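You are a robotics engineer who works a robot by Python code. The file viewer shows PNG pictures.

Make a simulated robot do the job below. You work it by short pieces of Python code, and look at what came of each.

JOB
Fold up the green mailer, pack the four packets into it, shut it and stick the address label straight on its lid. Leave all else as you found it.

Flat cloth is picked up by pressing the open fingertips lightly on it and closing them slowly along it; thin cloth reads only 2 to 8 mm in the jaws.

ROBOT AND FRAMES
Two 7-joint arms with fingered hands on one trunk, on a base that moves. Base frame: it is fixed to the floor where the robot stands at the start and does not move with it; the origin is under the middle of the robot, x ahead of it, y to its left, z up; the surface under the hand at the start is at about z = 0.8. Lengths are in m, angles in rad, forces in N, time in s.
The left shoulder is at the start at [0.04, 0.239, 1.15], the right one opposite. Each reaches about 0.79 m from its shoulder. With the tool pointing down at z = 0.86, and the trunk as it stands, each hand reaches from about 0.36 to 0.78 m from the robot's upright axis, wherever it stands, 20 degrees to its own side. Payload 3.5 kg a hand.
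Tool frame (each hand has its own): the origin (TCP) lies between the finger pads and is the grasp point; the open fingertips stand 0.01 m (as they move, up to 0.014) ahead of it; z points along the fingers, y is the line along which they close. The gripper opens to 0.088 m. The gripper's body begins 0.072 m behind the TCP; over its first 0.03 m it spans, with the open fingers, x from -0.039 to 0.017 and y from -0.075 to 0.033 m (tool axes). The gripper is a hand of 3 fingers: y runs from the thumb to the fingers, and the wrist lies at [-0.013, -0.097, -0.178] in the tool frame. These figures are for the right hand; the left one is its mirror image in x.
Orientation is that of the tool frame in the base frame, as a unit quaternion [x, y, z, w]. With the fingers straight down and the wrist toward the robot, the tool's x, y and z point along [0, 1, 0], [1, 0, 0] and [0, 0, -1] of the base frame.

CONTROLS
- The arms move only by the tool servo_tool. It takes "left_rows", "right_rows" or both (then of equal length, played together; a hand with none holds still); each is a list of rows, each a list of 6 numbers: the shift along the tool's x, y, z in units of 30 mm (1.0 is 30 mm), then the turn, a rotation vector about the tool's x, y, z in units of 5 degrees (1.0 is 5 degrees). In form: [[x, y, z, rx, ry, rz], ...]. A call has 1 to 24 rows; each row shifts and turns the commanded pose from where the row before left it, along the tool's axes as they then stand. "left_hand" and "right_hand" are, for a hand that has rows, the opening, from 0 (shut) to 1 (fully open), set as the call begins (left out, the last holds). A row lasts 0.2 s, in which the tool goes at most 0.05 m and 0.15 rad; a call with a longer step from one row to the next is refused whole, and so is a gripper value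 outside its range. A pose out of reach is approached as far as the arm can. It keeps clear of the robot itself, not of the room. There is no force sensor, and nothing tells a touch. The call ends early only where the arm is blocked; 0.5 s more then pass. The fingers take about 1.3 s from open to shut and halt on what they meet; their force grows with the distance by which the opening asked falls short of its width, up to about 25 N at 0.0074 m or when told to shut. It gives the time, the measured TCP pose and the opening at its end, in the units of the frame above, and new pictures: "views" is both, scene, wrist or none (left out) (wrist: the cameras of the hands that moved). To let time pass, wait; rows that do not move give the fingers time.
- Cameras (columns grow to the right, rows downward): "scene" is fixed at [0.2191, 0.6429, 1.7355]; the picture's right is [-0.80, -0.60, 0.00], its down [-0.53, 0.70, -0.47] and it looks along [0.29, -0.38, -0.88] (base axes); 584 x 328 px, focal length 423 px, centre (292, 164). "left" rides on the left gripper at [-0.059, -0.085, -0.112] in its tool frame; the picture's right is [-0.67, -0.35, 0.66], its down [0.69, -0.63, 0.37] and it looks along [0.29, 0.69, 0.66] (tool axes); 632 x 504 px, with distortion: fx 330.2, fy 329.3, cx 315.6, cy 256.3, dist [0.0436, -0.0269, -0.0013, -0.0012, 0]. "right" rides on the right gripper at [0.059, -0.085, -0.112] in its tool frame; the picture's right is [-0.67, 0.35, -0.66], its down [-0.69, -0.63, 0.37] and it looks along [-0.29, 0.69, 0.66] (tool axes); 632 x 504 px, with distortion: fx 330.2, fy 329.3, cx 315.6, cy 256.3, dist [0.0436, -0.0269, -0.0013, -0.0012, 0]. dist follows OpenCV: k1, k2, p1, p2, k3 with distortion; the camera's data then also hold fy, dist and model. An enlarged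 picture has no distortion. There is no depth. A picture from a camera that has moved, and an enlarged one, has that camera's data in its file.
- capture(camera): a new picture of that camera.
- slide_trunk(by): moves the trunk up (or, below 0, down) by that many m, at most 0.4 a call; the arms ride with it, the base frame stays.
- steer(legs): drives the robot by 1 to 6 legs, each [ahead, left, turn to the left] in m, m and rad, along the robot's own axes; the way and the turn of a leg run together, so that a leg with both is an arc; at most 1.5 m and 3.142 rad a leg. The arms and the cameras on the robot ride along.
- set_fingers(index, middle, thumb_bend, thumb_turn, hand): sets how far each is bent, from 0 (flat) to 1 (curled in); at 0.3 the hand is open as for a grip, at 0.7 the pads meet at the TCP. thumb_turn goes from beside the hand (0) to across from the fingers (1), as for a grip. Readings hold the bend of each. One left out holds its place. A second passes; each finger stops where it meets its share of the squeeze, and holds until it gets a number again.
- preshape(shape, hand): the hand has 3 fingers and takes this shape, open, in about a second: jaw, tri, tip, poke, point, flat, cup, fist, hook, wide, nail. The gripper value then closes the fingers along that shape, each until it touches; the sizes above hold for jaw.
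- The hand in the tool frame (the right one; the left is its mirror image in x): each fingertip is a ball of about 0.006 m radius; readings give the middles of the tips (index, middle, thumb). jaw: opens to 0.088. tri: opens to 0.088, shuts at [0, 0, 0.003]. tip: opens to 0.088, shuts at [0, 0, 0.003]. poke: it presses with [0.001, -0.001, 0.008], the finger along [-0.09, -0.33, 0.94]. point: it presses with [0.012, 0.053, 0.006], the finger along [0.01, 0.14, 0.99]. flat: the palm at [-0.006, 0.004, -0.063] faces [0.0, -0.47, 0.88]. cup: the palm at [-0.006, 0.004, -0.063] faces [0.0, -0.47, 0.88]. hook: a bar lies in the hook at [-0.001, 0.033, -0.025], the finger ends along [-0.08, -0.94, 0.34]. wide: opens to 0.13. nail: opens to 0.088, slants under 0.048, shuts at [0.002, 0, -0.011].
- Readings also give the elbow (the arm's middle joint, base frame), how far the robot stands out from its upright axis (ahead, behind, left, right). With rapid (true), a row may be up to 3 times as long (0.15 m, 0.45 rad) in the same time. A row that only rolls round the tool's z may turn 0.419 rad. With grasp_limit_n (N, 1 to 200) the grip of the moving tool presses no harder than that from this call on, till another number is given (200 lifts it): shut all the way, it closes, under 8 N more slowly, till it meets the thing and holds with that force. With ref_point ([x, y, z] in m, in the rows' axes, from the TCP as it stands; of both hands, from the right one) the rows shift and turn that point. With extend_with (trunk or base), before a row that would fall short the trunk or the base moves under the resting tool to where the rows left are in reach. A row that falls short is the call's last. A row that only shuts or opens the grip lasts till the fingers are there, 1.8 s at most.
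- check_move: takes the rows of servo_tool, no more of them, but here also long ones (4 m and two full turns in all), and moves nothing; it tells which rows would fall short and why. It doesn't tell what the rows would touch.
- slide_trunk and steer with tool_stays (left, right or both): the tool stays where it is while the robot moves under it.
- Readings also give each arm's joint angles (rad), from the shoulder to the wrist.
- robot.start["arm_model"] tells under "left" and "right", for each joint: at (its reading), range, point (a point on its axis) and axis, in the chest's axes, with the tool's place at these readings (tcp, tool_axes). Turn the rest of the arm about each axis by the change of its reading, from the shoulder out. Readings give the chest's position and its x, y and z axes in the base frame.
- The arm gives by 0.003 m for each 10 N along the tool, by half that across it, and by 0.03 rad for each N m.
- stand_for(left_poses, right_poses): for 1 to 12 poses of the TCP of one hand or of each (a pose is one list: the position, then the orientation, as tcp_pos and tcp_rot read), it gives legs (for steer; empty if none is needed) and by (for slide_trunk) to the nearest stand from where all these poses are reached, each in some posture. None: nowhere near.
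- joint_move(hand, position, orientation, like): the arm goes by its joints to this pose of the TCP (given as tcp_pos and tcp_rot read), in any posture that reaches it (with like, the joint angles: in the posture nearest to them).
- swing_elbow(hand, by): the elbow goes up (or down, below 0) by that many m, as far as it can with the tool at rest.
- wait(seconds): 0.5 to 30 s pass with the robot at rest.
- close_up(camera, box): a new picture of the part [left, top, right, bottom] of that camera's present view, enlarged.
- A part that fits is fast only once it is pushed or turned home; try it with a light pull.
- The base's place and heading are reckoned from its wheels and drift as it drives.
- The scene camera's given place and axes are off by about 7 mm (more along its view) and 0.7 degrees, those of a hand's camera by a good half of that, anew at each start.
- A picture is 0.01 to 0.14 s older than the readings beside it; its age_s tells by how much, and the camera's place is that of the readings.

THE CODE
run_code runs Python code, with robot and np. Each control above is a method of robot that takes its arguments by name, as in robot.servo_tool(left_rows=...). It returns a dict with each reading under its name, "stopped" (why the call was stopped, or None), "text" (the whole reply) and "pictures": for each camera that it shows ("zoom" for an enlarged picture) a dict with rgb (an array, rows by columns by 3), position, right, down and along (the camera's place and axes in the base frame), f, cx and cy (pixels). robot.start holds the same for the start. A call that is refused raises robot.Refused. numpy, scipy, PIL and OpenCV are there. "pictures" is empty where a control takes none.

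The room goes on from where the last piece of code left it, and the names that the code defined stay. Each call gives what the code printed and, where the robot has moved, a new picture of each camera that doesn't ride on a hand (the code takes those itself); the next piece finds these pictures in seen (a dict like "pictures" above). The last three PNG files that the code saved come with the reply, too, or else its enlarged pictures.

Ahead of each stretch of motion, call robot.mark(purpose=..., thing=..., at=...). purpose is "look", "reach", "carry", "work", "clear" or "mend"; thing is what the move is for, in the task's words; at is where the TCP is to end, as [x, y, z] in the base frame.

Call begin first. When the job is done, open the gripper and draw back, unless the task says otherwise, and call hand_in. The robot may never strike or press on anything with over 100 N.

Request:
begin()

```text
The code runs in /workdir/runs/start0.
t: 0.0
left_tcp_pos: [0.1946, 0.5635, 1.0277]
left_tcp_rot: [0.707, 0.707, 0.0, 0.0]
left_gripper_width: 0.0876
left_shape: jaw
left_bend: [0.3, 0.3, 0.3, 0.97]
left_fingertips: [[-0.0053, 0.0494, 0.0017], [0.0094, 0.0502, 0.0026], [0.0005, -0.0501, 0.0015]]
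left_joint angles: [-0.686, 0.88, 1.36, 2.094, 2.218, -1.88, 0.349]
left_elbow: [-0.1224, 0.4757, 1.0468]
right_tcp_pos: [0.4464, 0.0248, 1.1006]
right_tcp_rot: [0.707, 0.707, 0.0, -0.001]
right_gripper_width: 0.0876
right_shape: jaw
right_bend: [0.3, 0.3, 0.3, 0.97]
right_fingertips: [[0.0056, 0.0499, 0.0016], [-0.0094, 0.0503, 0.0033], [-0.0006, -0.0499, 0.0013]]
right_joint angles: [2.211, 0.721, -1.525, 1.927, -2.211, 1.667, -1.93]
right_elbow: [0.3248, -0.2733, 1.3329]
trunk travel left (down, up): [-0.225, 0.23]
robot x, y, heading: [-0.0025, 0.0029, 0.002]
stands out: [0.512, 0.23, 0.63, 0.329]
chest position: [0.014, 0.001, 1.1477]
chest axes: [[0.99, -0.0002, -0.1413], [0.0, 1.0, -0.0017], [0.1413, 0.0017, 0.99]]
at 0 s; pictures: scene
```

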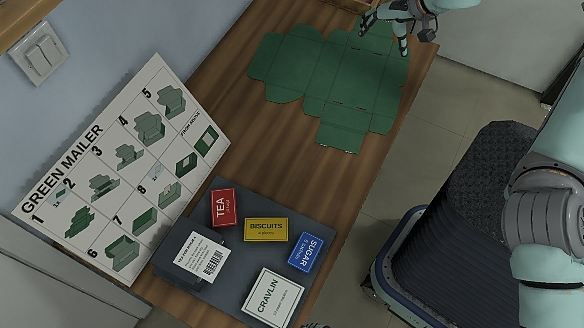

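```python
print(robot.start.keys())
print(robot.start['text'])
print(robot.start['arm_model'])
from PIL import Image
def save(p,name):
    Image.fromarray(p['rgb']).save(name)
r=robot.close_up(camera='scene',box=[0,40,240,300]); save(r['pictures']['zoom'],'a.png'); print(r['text'])
r=robot.close_up(camera='scene',box=[230,0,450,170]); save(r['pictures']['zoom'],'b.png')
r=robot.close_up(camera='scene',box=[140,165,350,328]); save(r['pictures']['zoom'],'c.png')
print({k:v for k,v in r['pictures']['zoom'].items() if k!='rgb'}, r['pictures']['zoom']['rgb'].shape)
```

```text
dict_keys(['stopped', 'text', 't', 'left_tcp_pos', 'left_tcp_rot', 'left_gripper_width', 'left_shape', 'left_bend', 'left_fingertips', 'left_joint angles', 'left_elbow', 'right_tcp_pos', 'right_tcp_rot', 'right_gripper_width', 'right_shape', 'right_bend', 'right_fingertips', 'right_joint angles', 'right_elbow', 'trunk travel left (down, up)', 'robot x, y, heading', 'stands out', 'chest position', 'chest axes', 'pictures', 'arm_model'])
t: 0.0
left_tcp_pos: [0.1946, 0.5635, 1.0277]
left_tcp_rot: [0.707, 0.707, 0.0, 0.0]
left_gripper_width: 0.0876
left_shape: jaw
left_bend: [0.3, 0.3, 0.3, 0.97]
left_fingertips: [[-0.0053, 0.0494, 0.0017], [0.0094, 0.0502, 0.0026], [0.0005, -0.0501, 0.0015]]
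left_joint angles: [-0.686, 0.88, 1.36, 2.094, 2.218, -1.88, 0.349]
left_elbow: [-0.1224, 0.4757, 1.0468]
right_tcp_pos: [0.4464, 0.0248, 1.1006]
right_tcp_rot: [0.707, 0.707, 0.0, -0.001]
right_gripper_width: 0.0876
right_shape: jaw
right_bend: [0.3, 0.3, 0.3, 0.97]
right_fingertips: [[0.0056, 0.0499, 0.0016], [-0.0094, 0.0503, 0.0033], [-0.0006, -0.0499, 0.0013]]
right_joint angles: [2.211, 0.721, -1.525, 1.927, -2.211, 1.667, -1.93]
right_elbow: [0.3248, -0.2733, 1.3329]
trunk travel left (down, up): [-0.225, 0.23]
robot x, y, heading: [-0.0025, 0.0029, 0.002]
stands out: [0.512, 0.23, 0.63, 0.329]
chest position: [0.014, 0.001, 1.1477]
chest axes: [[0.99, -0.0002, -0.1413], [0.0, 1.0, -0.0017], [0.1413, 0.0017, 0.99]]
{'left': {'at': [-0.68644, 0.87912, 1.36031, 2.0944, 2.21814, -1.87955, 0.34872], 'range': [[-1.15192, 2.96706], [-0.40143, 2.56563], [-2.56563, 2.56563], [0.03491, 2.51327], [-2.86234, 2.86234], [-2.86234, 2.86234], [-3.00197, 3.00197]], 'point': [[0.0381, 0.1711, 0.0013], [0.0254, 0.2371, 0.0057], [-0.0225, 0.3017, -0.0355], [-0.1197, 0.4725, -0.1169], [-0.0619, 0.5231, -0.0594], [0.0737, 0.5711, 0.0713], [0.1128, 0.5713, 0.0325]], 'axis': [[0.0007, -0.9548, -0.2971], [0.7744, 0.1885, -0.604], [0.5299, -0.7149, 0.4563], [0.6851, 0.0437, -0.7272], [-0.6979, -0.2471, -0.6723], [-0.5624, -0.8151, 0.1393], [-0.7095, -0.0037, 0.7047]], 'slides': [False, False, False, False, False, False, False], 'tcp': [0.195, 0.5592, -0.091], 'tool_axes': [[-0.0012, 1.0, 0.004], [0.9898, 0.0006, 0.1425], [0.1425, 0.0041, -0.9898]]}, 'right': {'at': [2.21081, 0.72047, -1.52472, 1.92667, -2.21151, 1.66679, -1.92981], 'range': [[-1.15192, 2.96706], [-0.40143, 2.56563], [-2.56563, 2.56563], [0.03491, 2.51327], [-2.86234, 2.86234], [-2.86234, 2.86234], [-3.00197, 3.00197]], 'point':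 [[0.0381, -0.175, 0.0007], [0.0541, -0.233, 0.031], [0.1201, -0.2538, 0.089], [0.2829, -0.2746, 0.2244], [0.3081, -0.1821, 0.2214], [0.3131, 0.0073, 0.178], [0.3521, 0.0075, 0.1392]], 'axis': [[-0.0002, -0.9558, 0.2939], [0.5984, -0.2356, -0.7658], [0.7313, -0.2298, 0.6422], [-0.6129, 0.1918, 0.7666], [0.0257, 0.9744, -0.2232], [-0.2181, 0.3068, -0.9265], [0.7084, 0.0026, -0.7058]], 'slides': [False, False, False, False, False, False, False], 'tcp': [0.4341, 0.0206, 0.0156], 'tool_axes': [[-0.0007, 1.0, 0.003], [0.99, 0.0003, 0.141], [0.141, 0.003, -0.99]]}}
1.26 times; it has an f, cx and cy of its own
{'position': array([0.2191, 0.6429, 1.7355]), 'right': array([-0.797, -0.604,  0.   ]), 'down': array([-0.5318,  0.7017, -0.4741]), 'along': array([ 0.2864, -0.3778, -0.8805]), 'f': 851.0, 'cx': 386.6, 'cy': -2.0, 'age_s': 0.036} (328, 584, 3)
at 0 s; pictures: a.png, b.png, c.png
```

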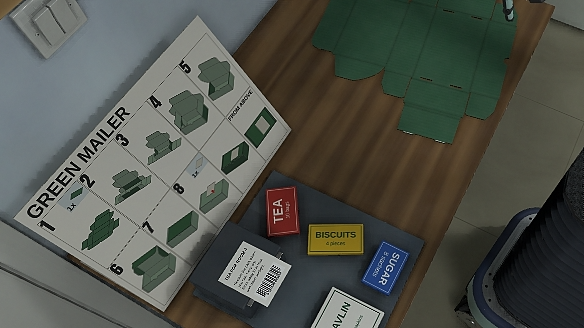

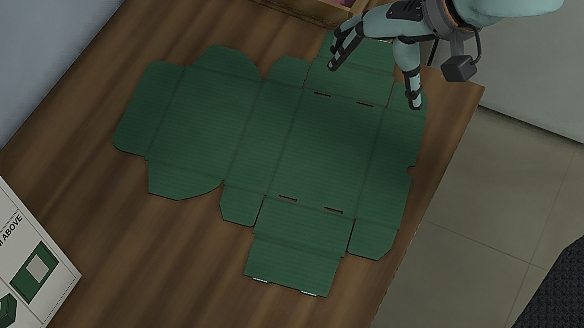

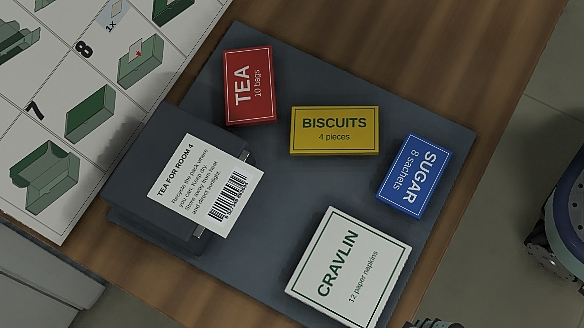

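```python
import cv2
def zoom(box,name,cam='scene',scale=2):
    r=robot.close_up(camera=cam,box=box); p=r['pictures']['zoom']
    im=cv2.resize(p['rgb'],None,fx=scale,fy=scale,interpolation=cv2.INTER_CUBIC)
    Image.fromarray(im).save(name); return p
za=zoom([20,150,150,230],'a.png')
zb=zoom([100,75,230,160],'b.png')
zc=zoom([90,160,220,280],'c.png')
```

```text
at 0 s; pictures: a.png, b.png, c.png
```

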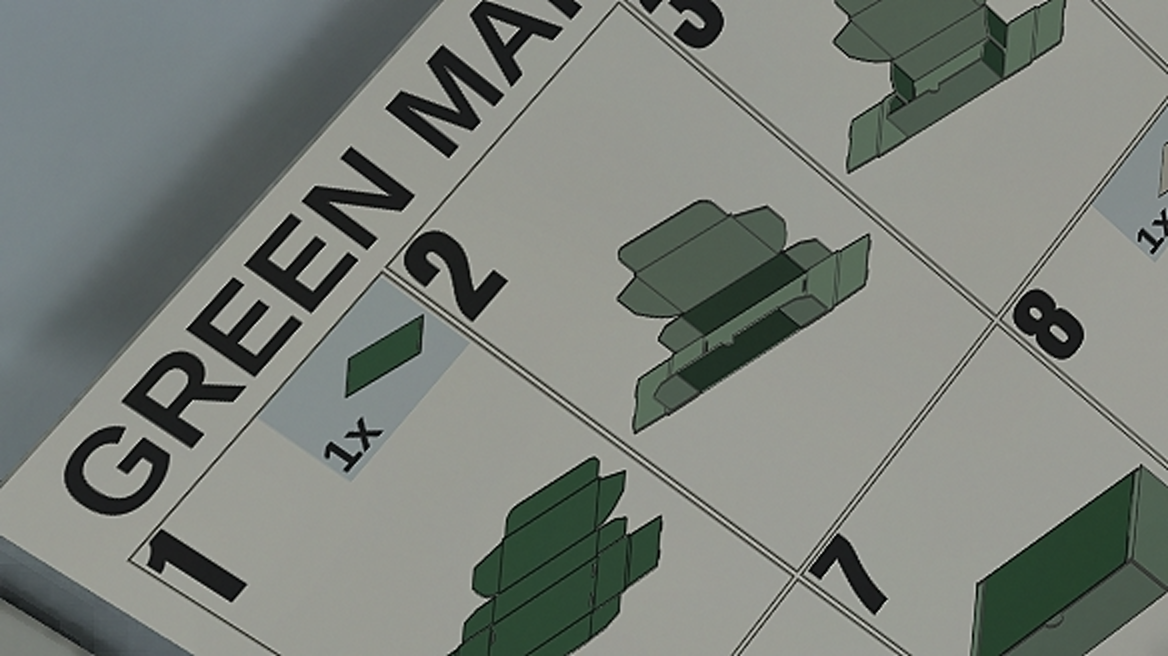

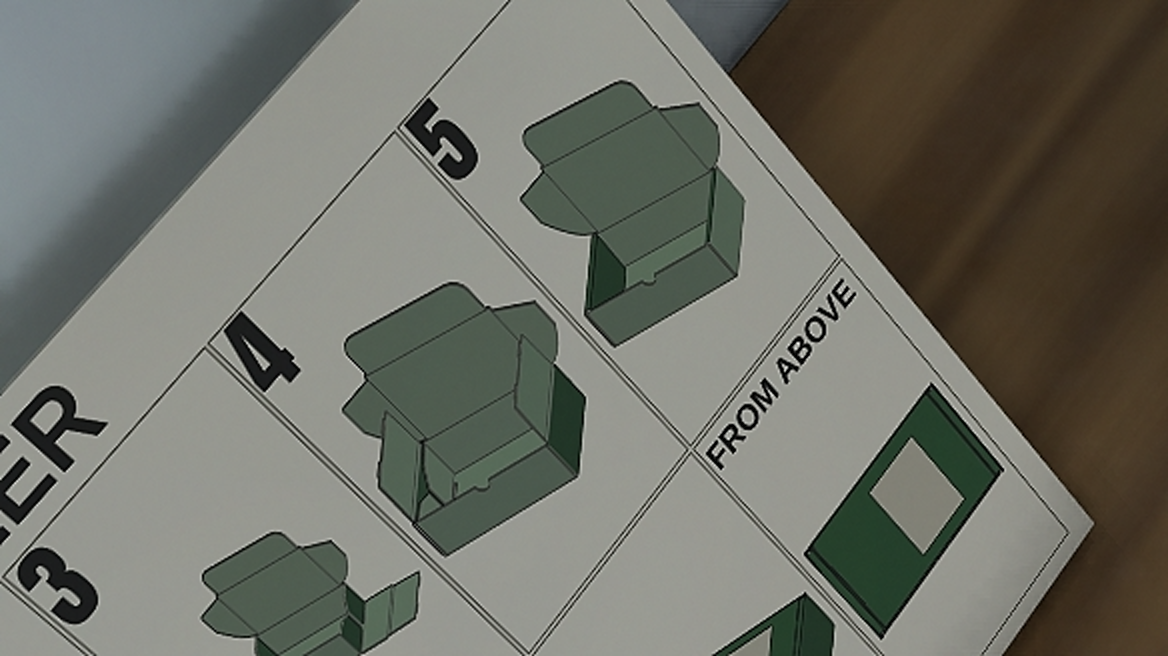

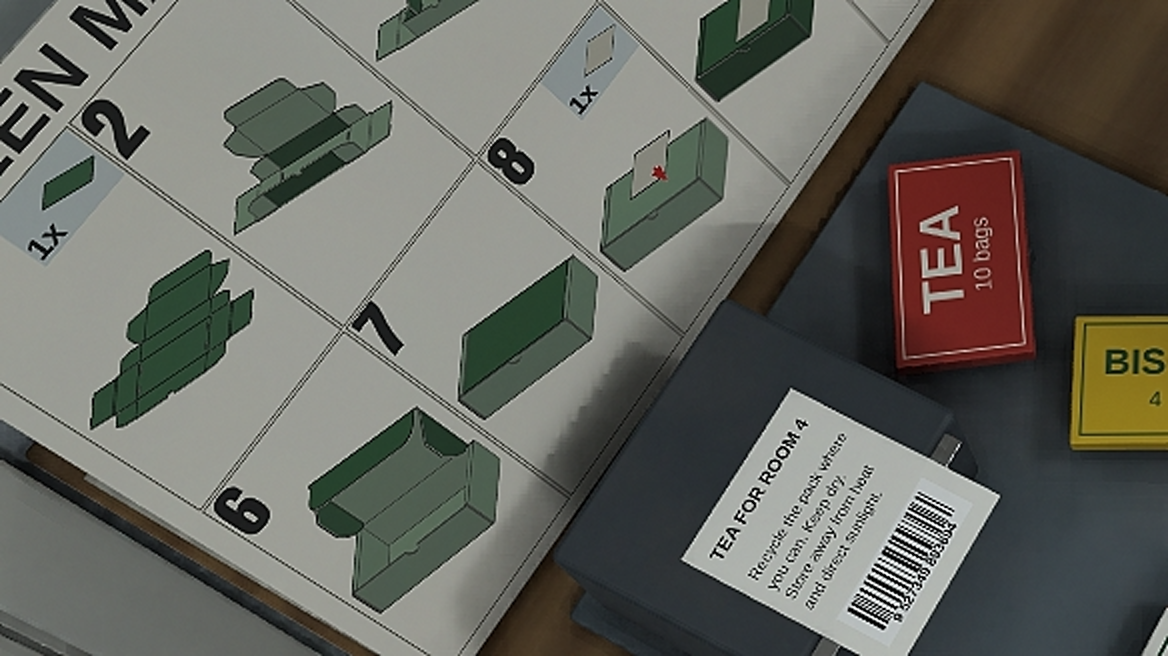

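```python
pl=robot.capture(camera='left')['pictures']['left']; pr=robot.capture(camera='right')['pictures']['right']
save(pl,'a.png'); save(pr,'b.png')
for p in (pl,pr): print({k:v for k,v in p.items() if k!='rgb'})
```

```text
{'position': array([0.111 , 0.5037, 1.1396]), 'right': array([-0.3498, -0.6688, -0.6561]), 'down': array([-0.6297,  0.6864, -0.364 ]), 'along': array([ 0.6937,  0.2858, -0.6612]), 'f': 330.2, 'cx': 315.6, 'cy': 256.3, 'fy': 329.3, 'dist': array([ 0.0436, -0.0269, -0.0013, -0.0012,  0.    ]), 'model': 'radial', 'age_s': 0.042}
{'position': array([0.362 , 0.0842, 1.2128]), 'right': array([ 0.3508, -0.6686,  0.6556]), 'down': array([-0.6289, -0.687 , -0.3642]), 'along': array([ 0.6939, -0.2846, -0.6614]), 'f': 330.2, 'cx': 315.6, 'cy': 256.3, 'fy': 329.3, 'dist': array([ 0.0436, -0.0269, -0.0013, -0.0012,  0.    ]), 'model': 'radial', 'age_s': 0.055}
at 0 s; pictures: a.png, b.png
```

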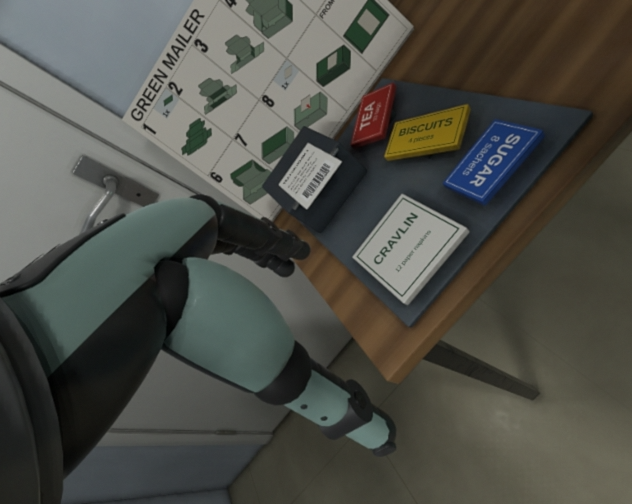

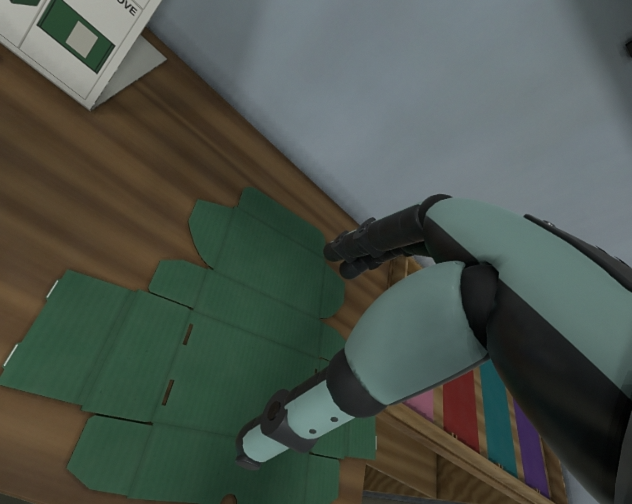

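```python
from scipy.spatial.transform import Rotation as Rot
def camR(p): return np.array([p['right'],p['down'],p['along']],float)
def ray(p,uv):
    uv=np.array(uv,float).reshape(-1,2)
    fx=p['f']; fy=p.get('fy',fx) or fx
    K=np.array([[fx,0,p['cx']],[0,fy,p['cy']],[0,0,1]])
    if p.get('dist') is not None:
        xy=cv2.undistortPoints(uv.reshape(-1,1,2),K,np.array(p['dist'],float)).reshape(-1,2)
    else: xy=(uv-[p['cx'],p['cy']])/[fx,fy]
    d=np.c_[xy,np.ones(len(xy))]@camR(p)
    return d/np.linalg.norm(d,axis=1)[:,None]
def onz(p,uv,z):
    d=ray(p,uv); o=np.array(p['position']); t=(z-o[2])/d[:,2]
    return (o+d*t[:,None]).squeeze()
def proj(p,P):
    P=np.array(P,float).reshape(-1,3); c=(P-p['position'])@camR(p).T
    x=c[:,0]/c[:,2]; y=c[:,1]/c[:,2]
    if p.get('dist') is not None:
        k1,k2,p1,p2,k3=p['dist']; r2=np.minimum(x*x+y*y,2.5); s=1+k1*r2+k2*r2*r2+k3*r2**3
        x,y=x*s+2*p1*x*y+p2*(r2+2*x*x), y*s+p1*(r2+2*y*y)+2*p2*x*y
    fx=p['f']; fy=p.get('fy',fx) or fx
    uv=np.c_[x*fx+p['cx'],y*fy+p['cy']]; uv[c[:,2]<=0]=-1e4
    return uv.squeeze()
def tri(obs):
    A=np.zeros((3,3)); b=np.zeros(3)
    for p,uv in obs:
        d=ray(p,uv)[0]; M=np.eye(3)-np.outer(d,d); A+=M; b+=M@np.array(p['position'])
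    X=np.linalg.solve(A,b)
    return X,[float(np.linalg.norm(np.cross(X-p['position'],ray(p,uv)[0]))) for p,uv in obs]
def ortho(p,z,xr,yr,res=0.0005,grid=0.02,gain=1.5):
    # picture: up=+x, left=+y
    xs=np.arange(xr[1],xr[0],-res); ys=np.arange(yr[1],yr[0],-res)
    Y,X=np.meshgrid(ys,xs); uv=proj(p,np.c_[X.ravel(),Y.ravel(),np.full(X.size,z)]).astype(np.float32)
    im=cv2.remap(p['rgb'],uv[:,0].reshape(X.shape),uv[:,1].reshape(X.shape),cv2.INTER_CUBIC)
    im=np.clip(im*gain,0,255).astype(np.uint8)
    if grid:
        for x in np.arange(np.ceil(xr[0]/grid)*grid,xr[1],grid):
            v=int(round((xr[1]-x)/res)); cv2.line(im,(0,v),(8,v),(255,255,0),1); cv2.putText(im,'%.2f'%x,(10,v+4),0,0.35,(255,255,0),1)
        for y in np.arange(np.ceil(yr[0]/grid)*grid,yr[1],grid):
            u=int(round((yr[1]-y)/res)); cv2.line(im,(u,0),(u,8),(255,255,0),1); cv2.putText(im,'%.2f'%y,(u-14,20),0,0.35,(255,255,0),1)
    return im
ps=robot.capture(camera='scene')['pictures']['scene']
zb=robot.close_up(camera='scene',box=[230,0,450,170])['pictures']['zoom']
print(tri([(zb,(244,274)),(pr,(68,270))]))
print(tri([(zb,(326,297)),(pr,(0,383))]))
print(tri([(zb,(288,198)),(pr,(188,334))]))
print(tri([(zb,(334,210)),(pr,(168,392))]))
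print(tri([(zb,(149,193)),(pr,(198,200))]))
zc=robot.close_up(camera='scene',box=[140,165,350,328])['pictures']['zoom']
print(tri([(zc,(476,131)),(pl,(592,110))]))
print(tri([(zc,(234,21)),(pl,(385,79))]))
print(tri([(zc,(330,206)),(pl,(403,195))]))
print(tri([(zc,(412,247)),(pl,(467,229))]))
print(tri([(zc,(265,172)),(pl,(341,161))]))
Image.fromarray(ortho(zb,0.8,(0.25,0.8),(-0.3,0.35),res=0.0006)).save('a.png')
Image.fromarray(ortho(pr,0.8,(0.25,0.8),(-0.3,0.35),res=0.0006)).save('b.png')
Image.fromarray(ortho(ps,0.8,(0.2,0.95),(-0.4,0.85),res=0.001,grid=0.05)).save('c.png')
```

```text
(array([0.51459062, 0.14952131, 0.79010625]), [0.003125465595824511, 0.0031254655958245815])
(array([0.40514813, 0.10978399, 0.7874567 ]), [0.005237145184694773, 0.005237145184694765])
(array([0.5432621 , 0.00146944, 0.7793064 ]), [0.002086989793074921, 0.002086989793075033])
(array([ 0.47793078, -0.02282712,  0.77688254]), [0.0036440037846852194, 0.003644003784685358])
(array([0.70720859, 0.1191973 , 0.78778577]), [0.0005611036102672229, 0.0005611036102672138])
(array([0.33731037, 0.31545793, 0.79220125]), [0.00022001263572125275, 0.00022001263572109117])
(array([0.65592946, 0.37923448, 0.79506333]), [7.416597421987641e-05, 7.416597421988615e-05])
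(array([0.41064853, 0.49340748, 0.82084746]), [0.003017934740748868, 0.003017934740748872])
(array([0.31475679, 0.47457273, 0.81781863]), [0.003212791102814615, 0.003212791102814683])
(array([0.47306256, 0.51652712, 0.88164306]), [0.0029558352539576687, 0.0029558352539579644])
at 0 s; pictures: a.png, b.png, c.png
```

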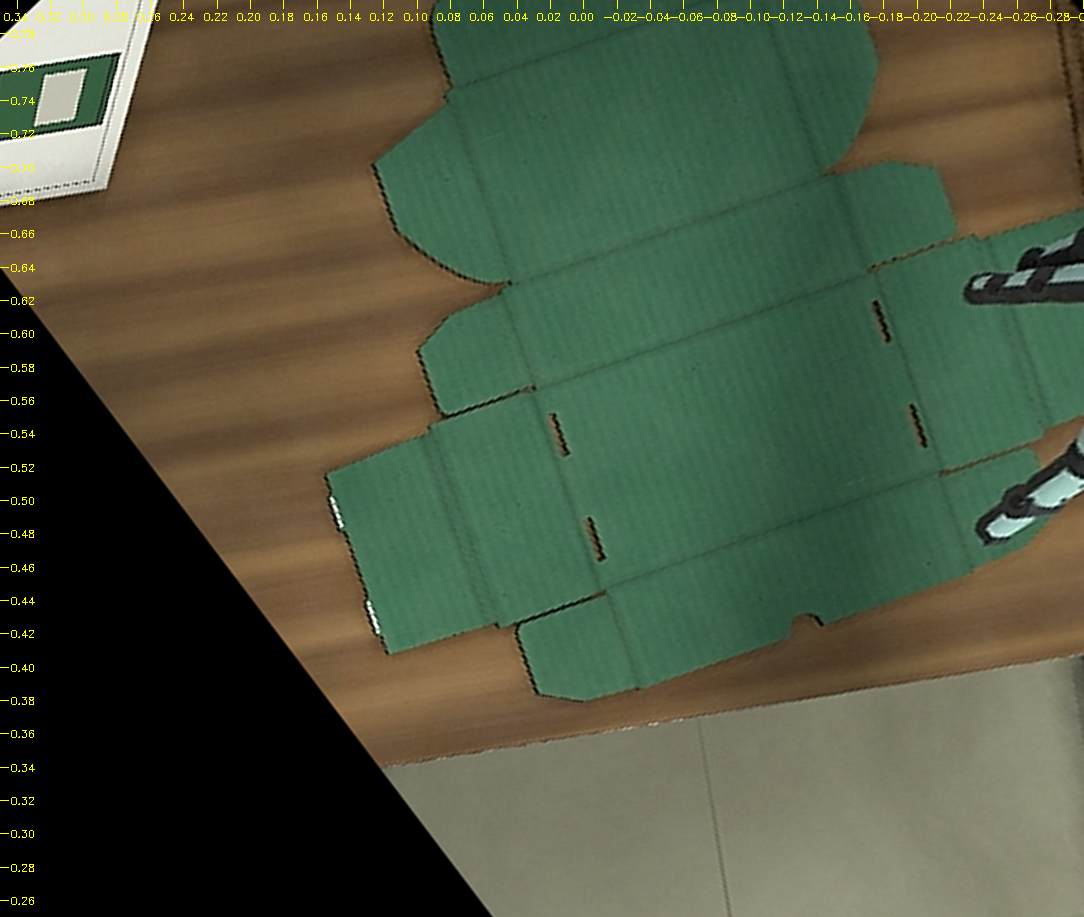

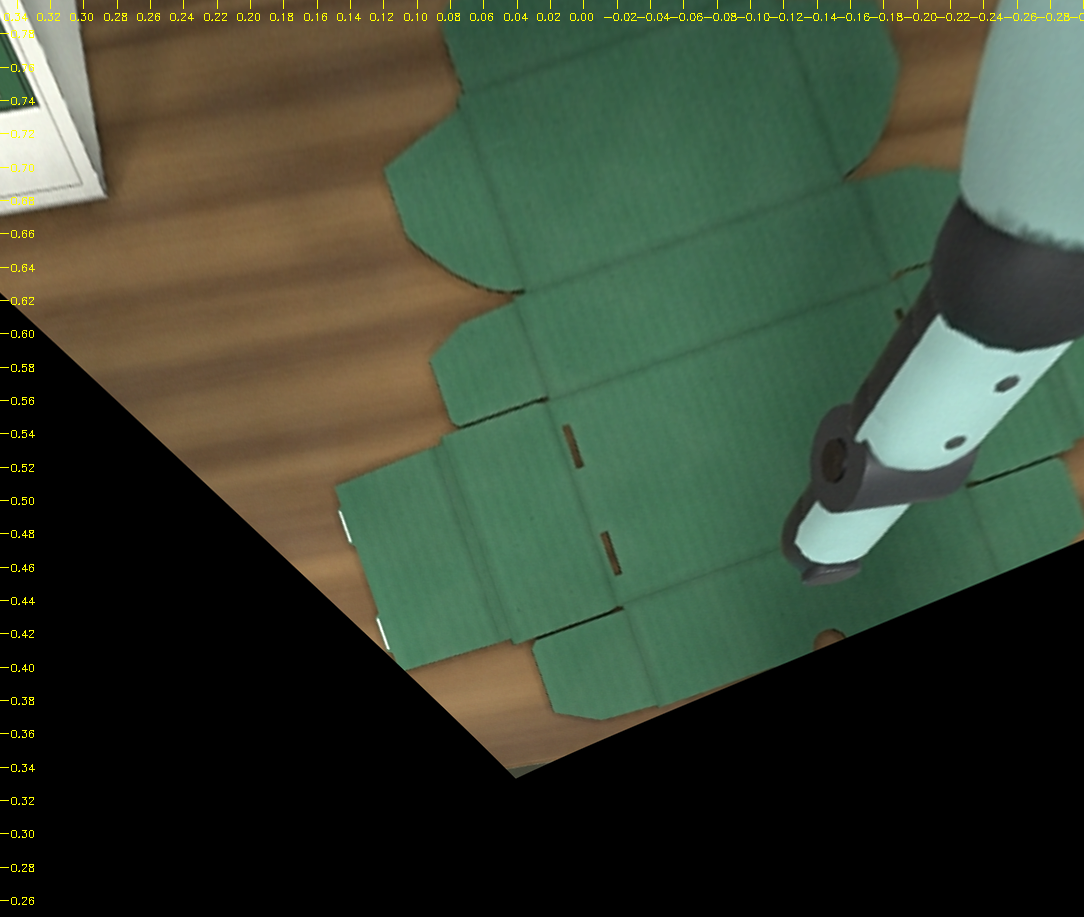

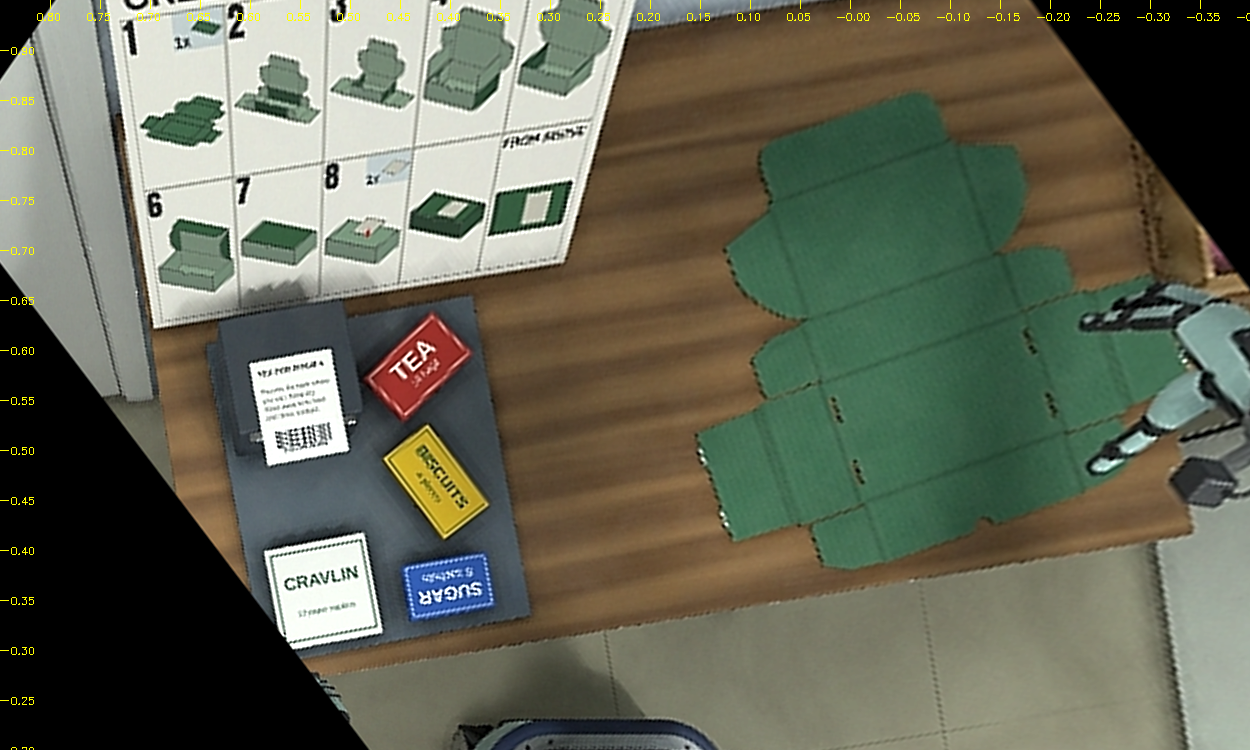

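```python
z1=zoom([305,105,400,160],'a.png')
z2=zoom([240,20,340,110],'b.png')
z3=zoom([340,0,450,70],'c.png')
```

```text
at 0 s; pictures: a.png, b.png, c.png
```

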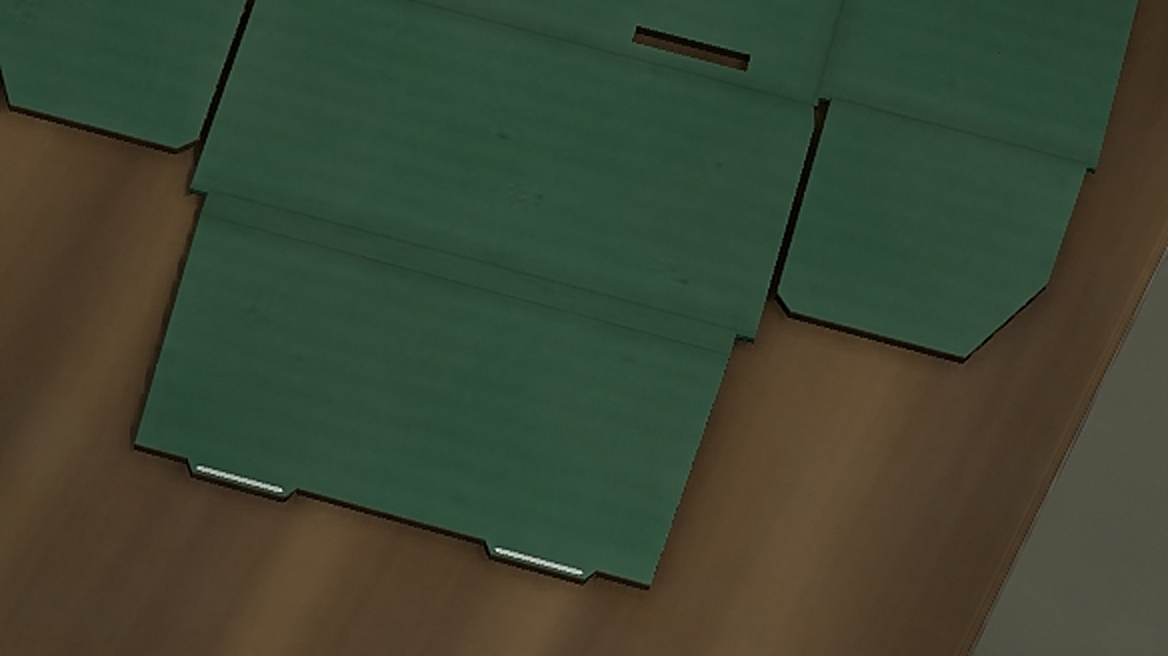

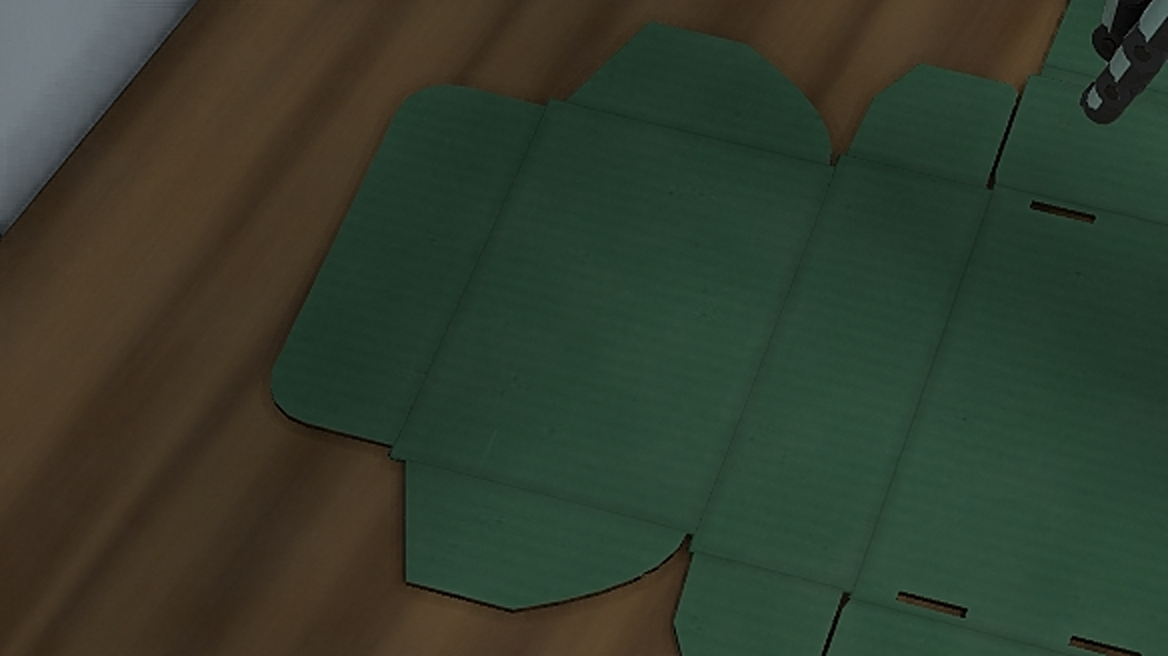

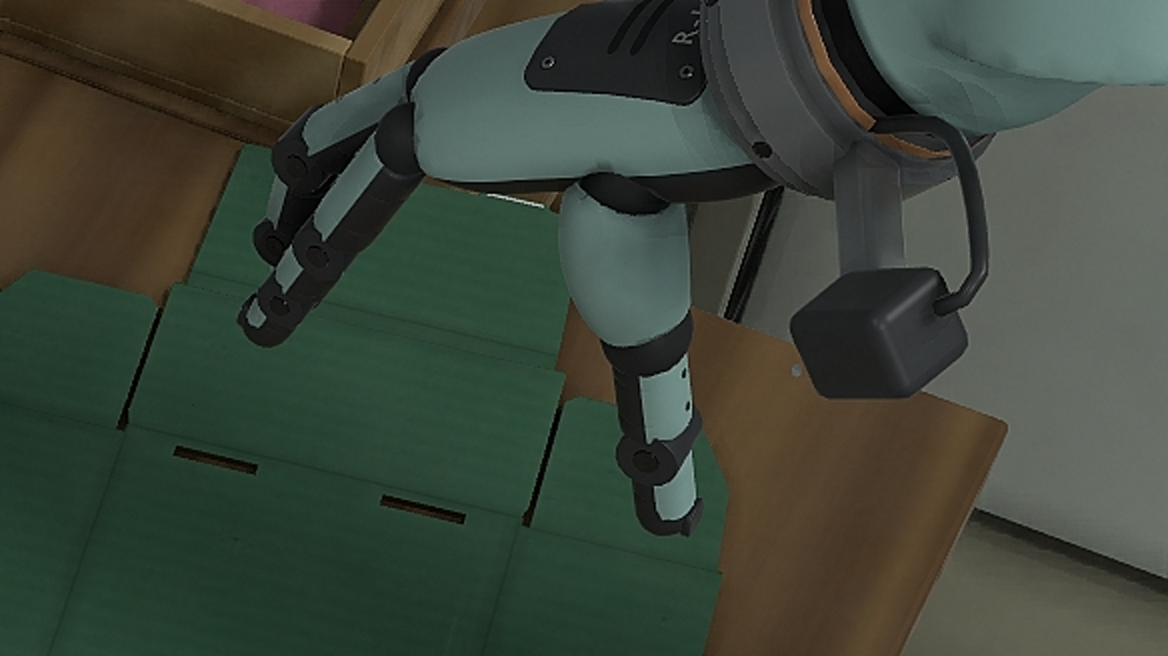

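```python
z4=zoom([0,240,230,440],'a.png',cam='right')
z5=zoom([200,340,420,504],'b.png',cam='right')
z6=zoom([290,190,450,320],'c.png',cam='right')
```

```text
at 0 s; pictures: a.png, b.png, c.png
```

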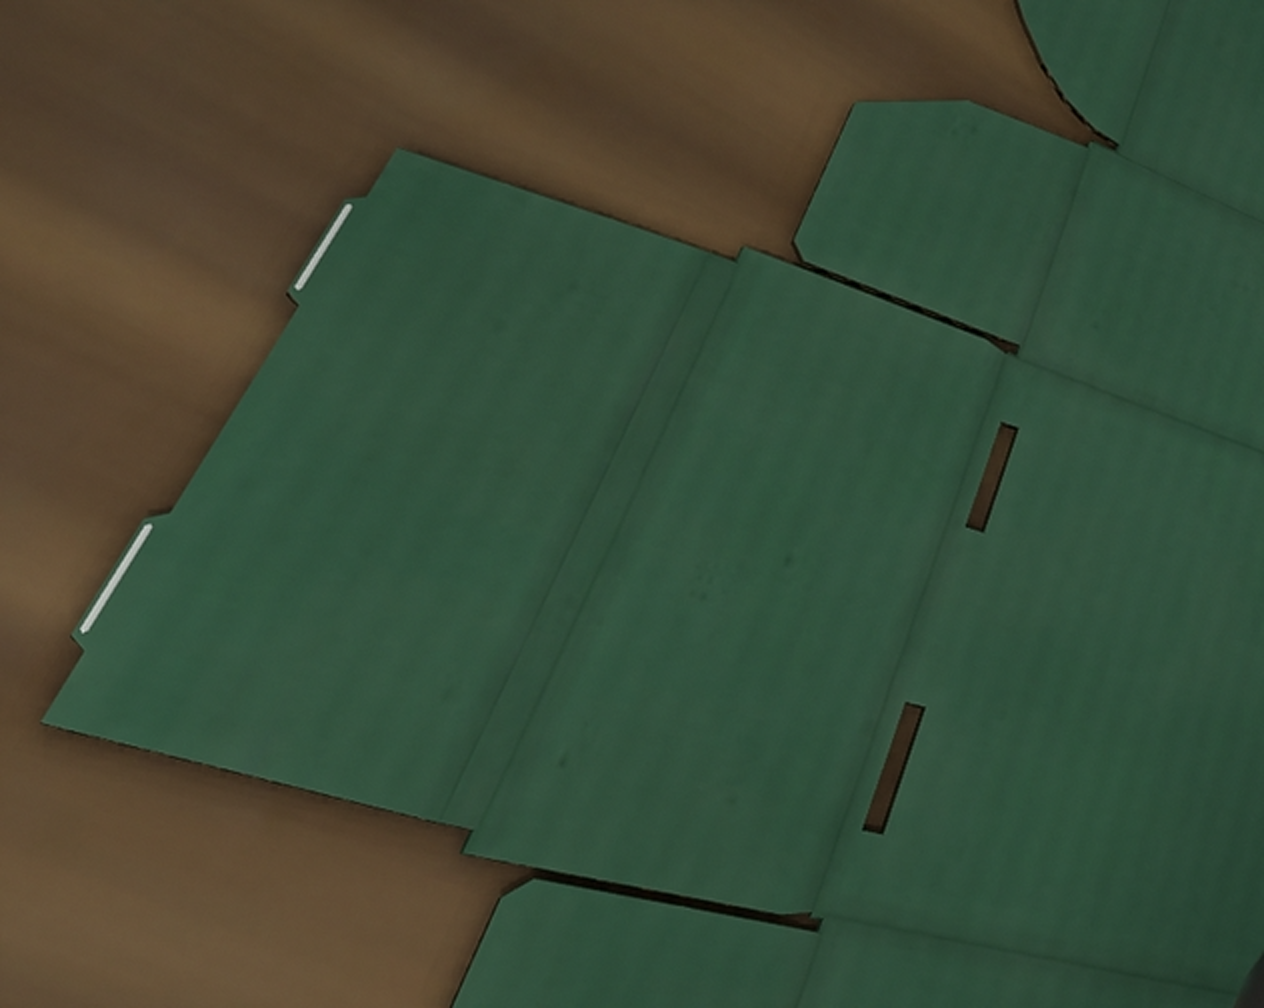

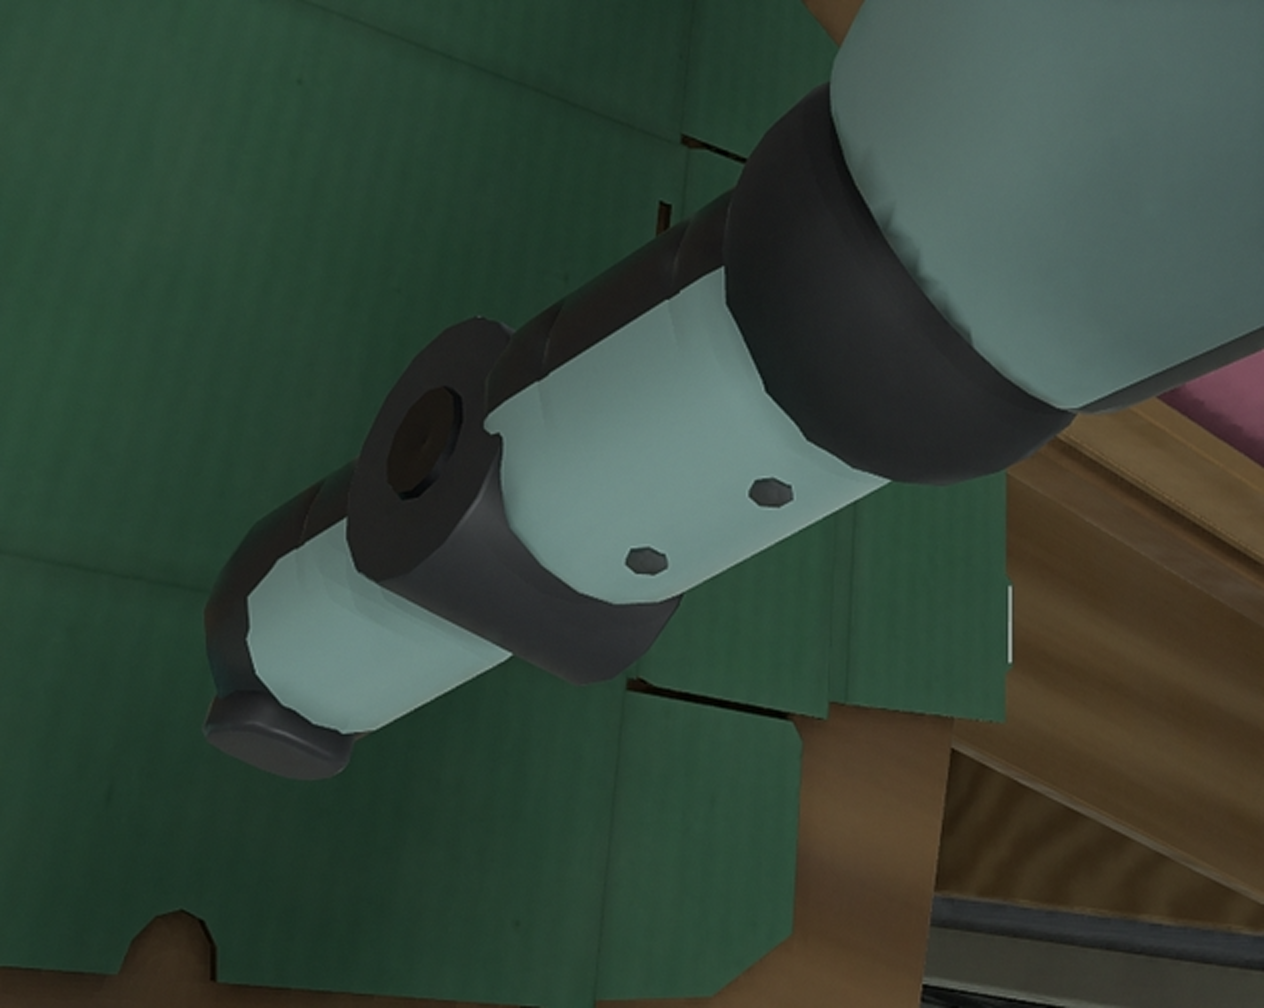

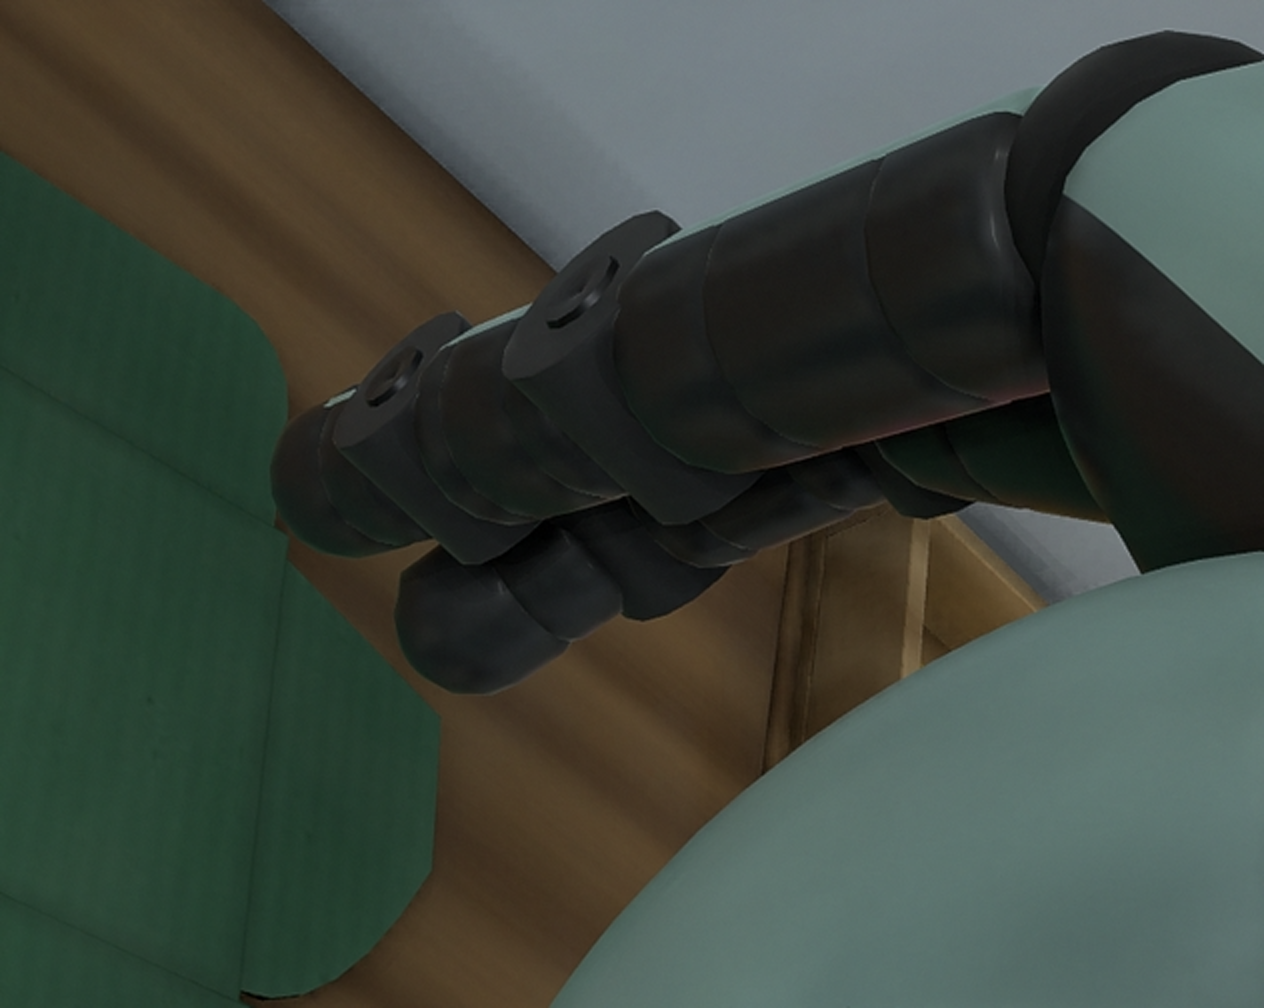

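```python
z7=zoom([140,170,360,340],'a.png',cam='right')
z8=zoom([300,50,420,135],'b.png')
z9=zoom([300,0,420,70],'c.png')
```

```text
at 0 s; pictures: a.png, b.png, c.png
```

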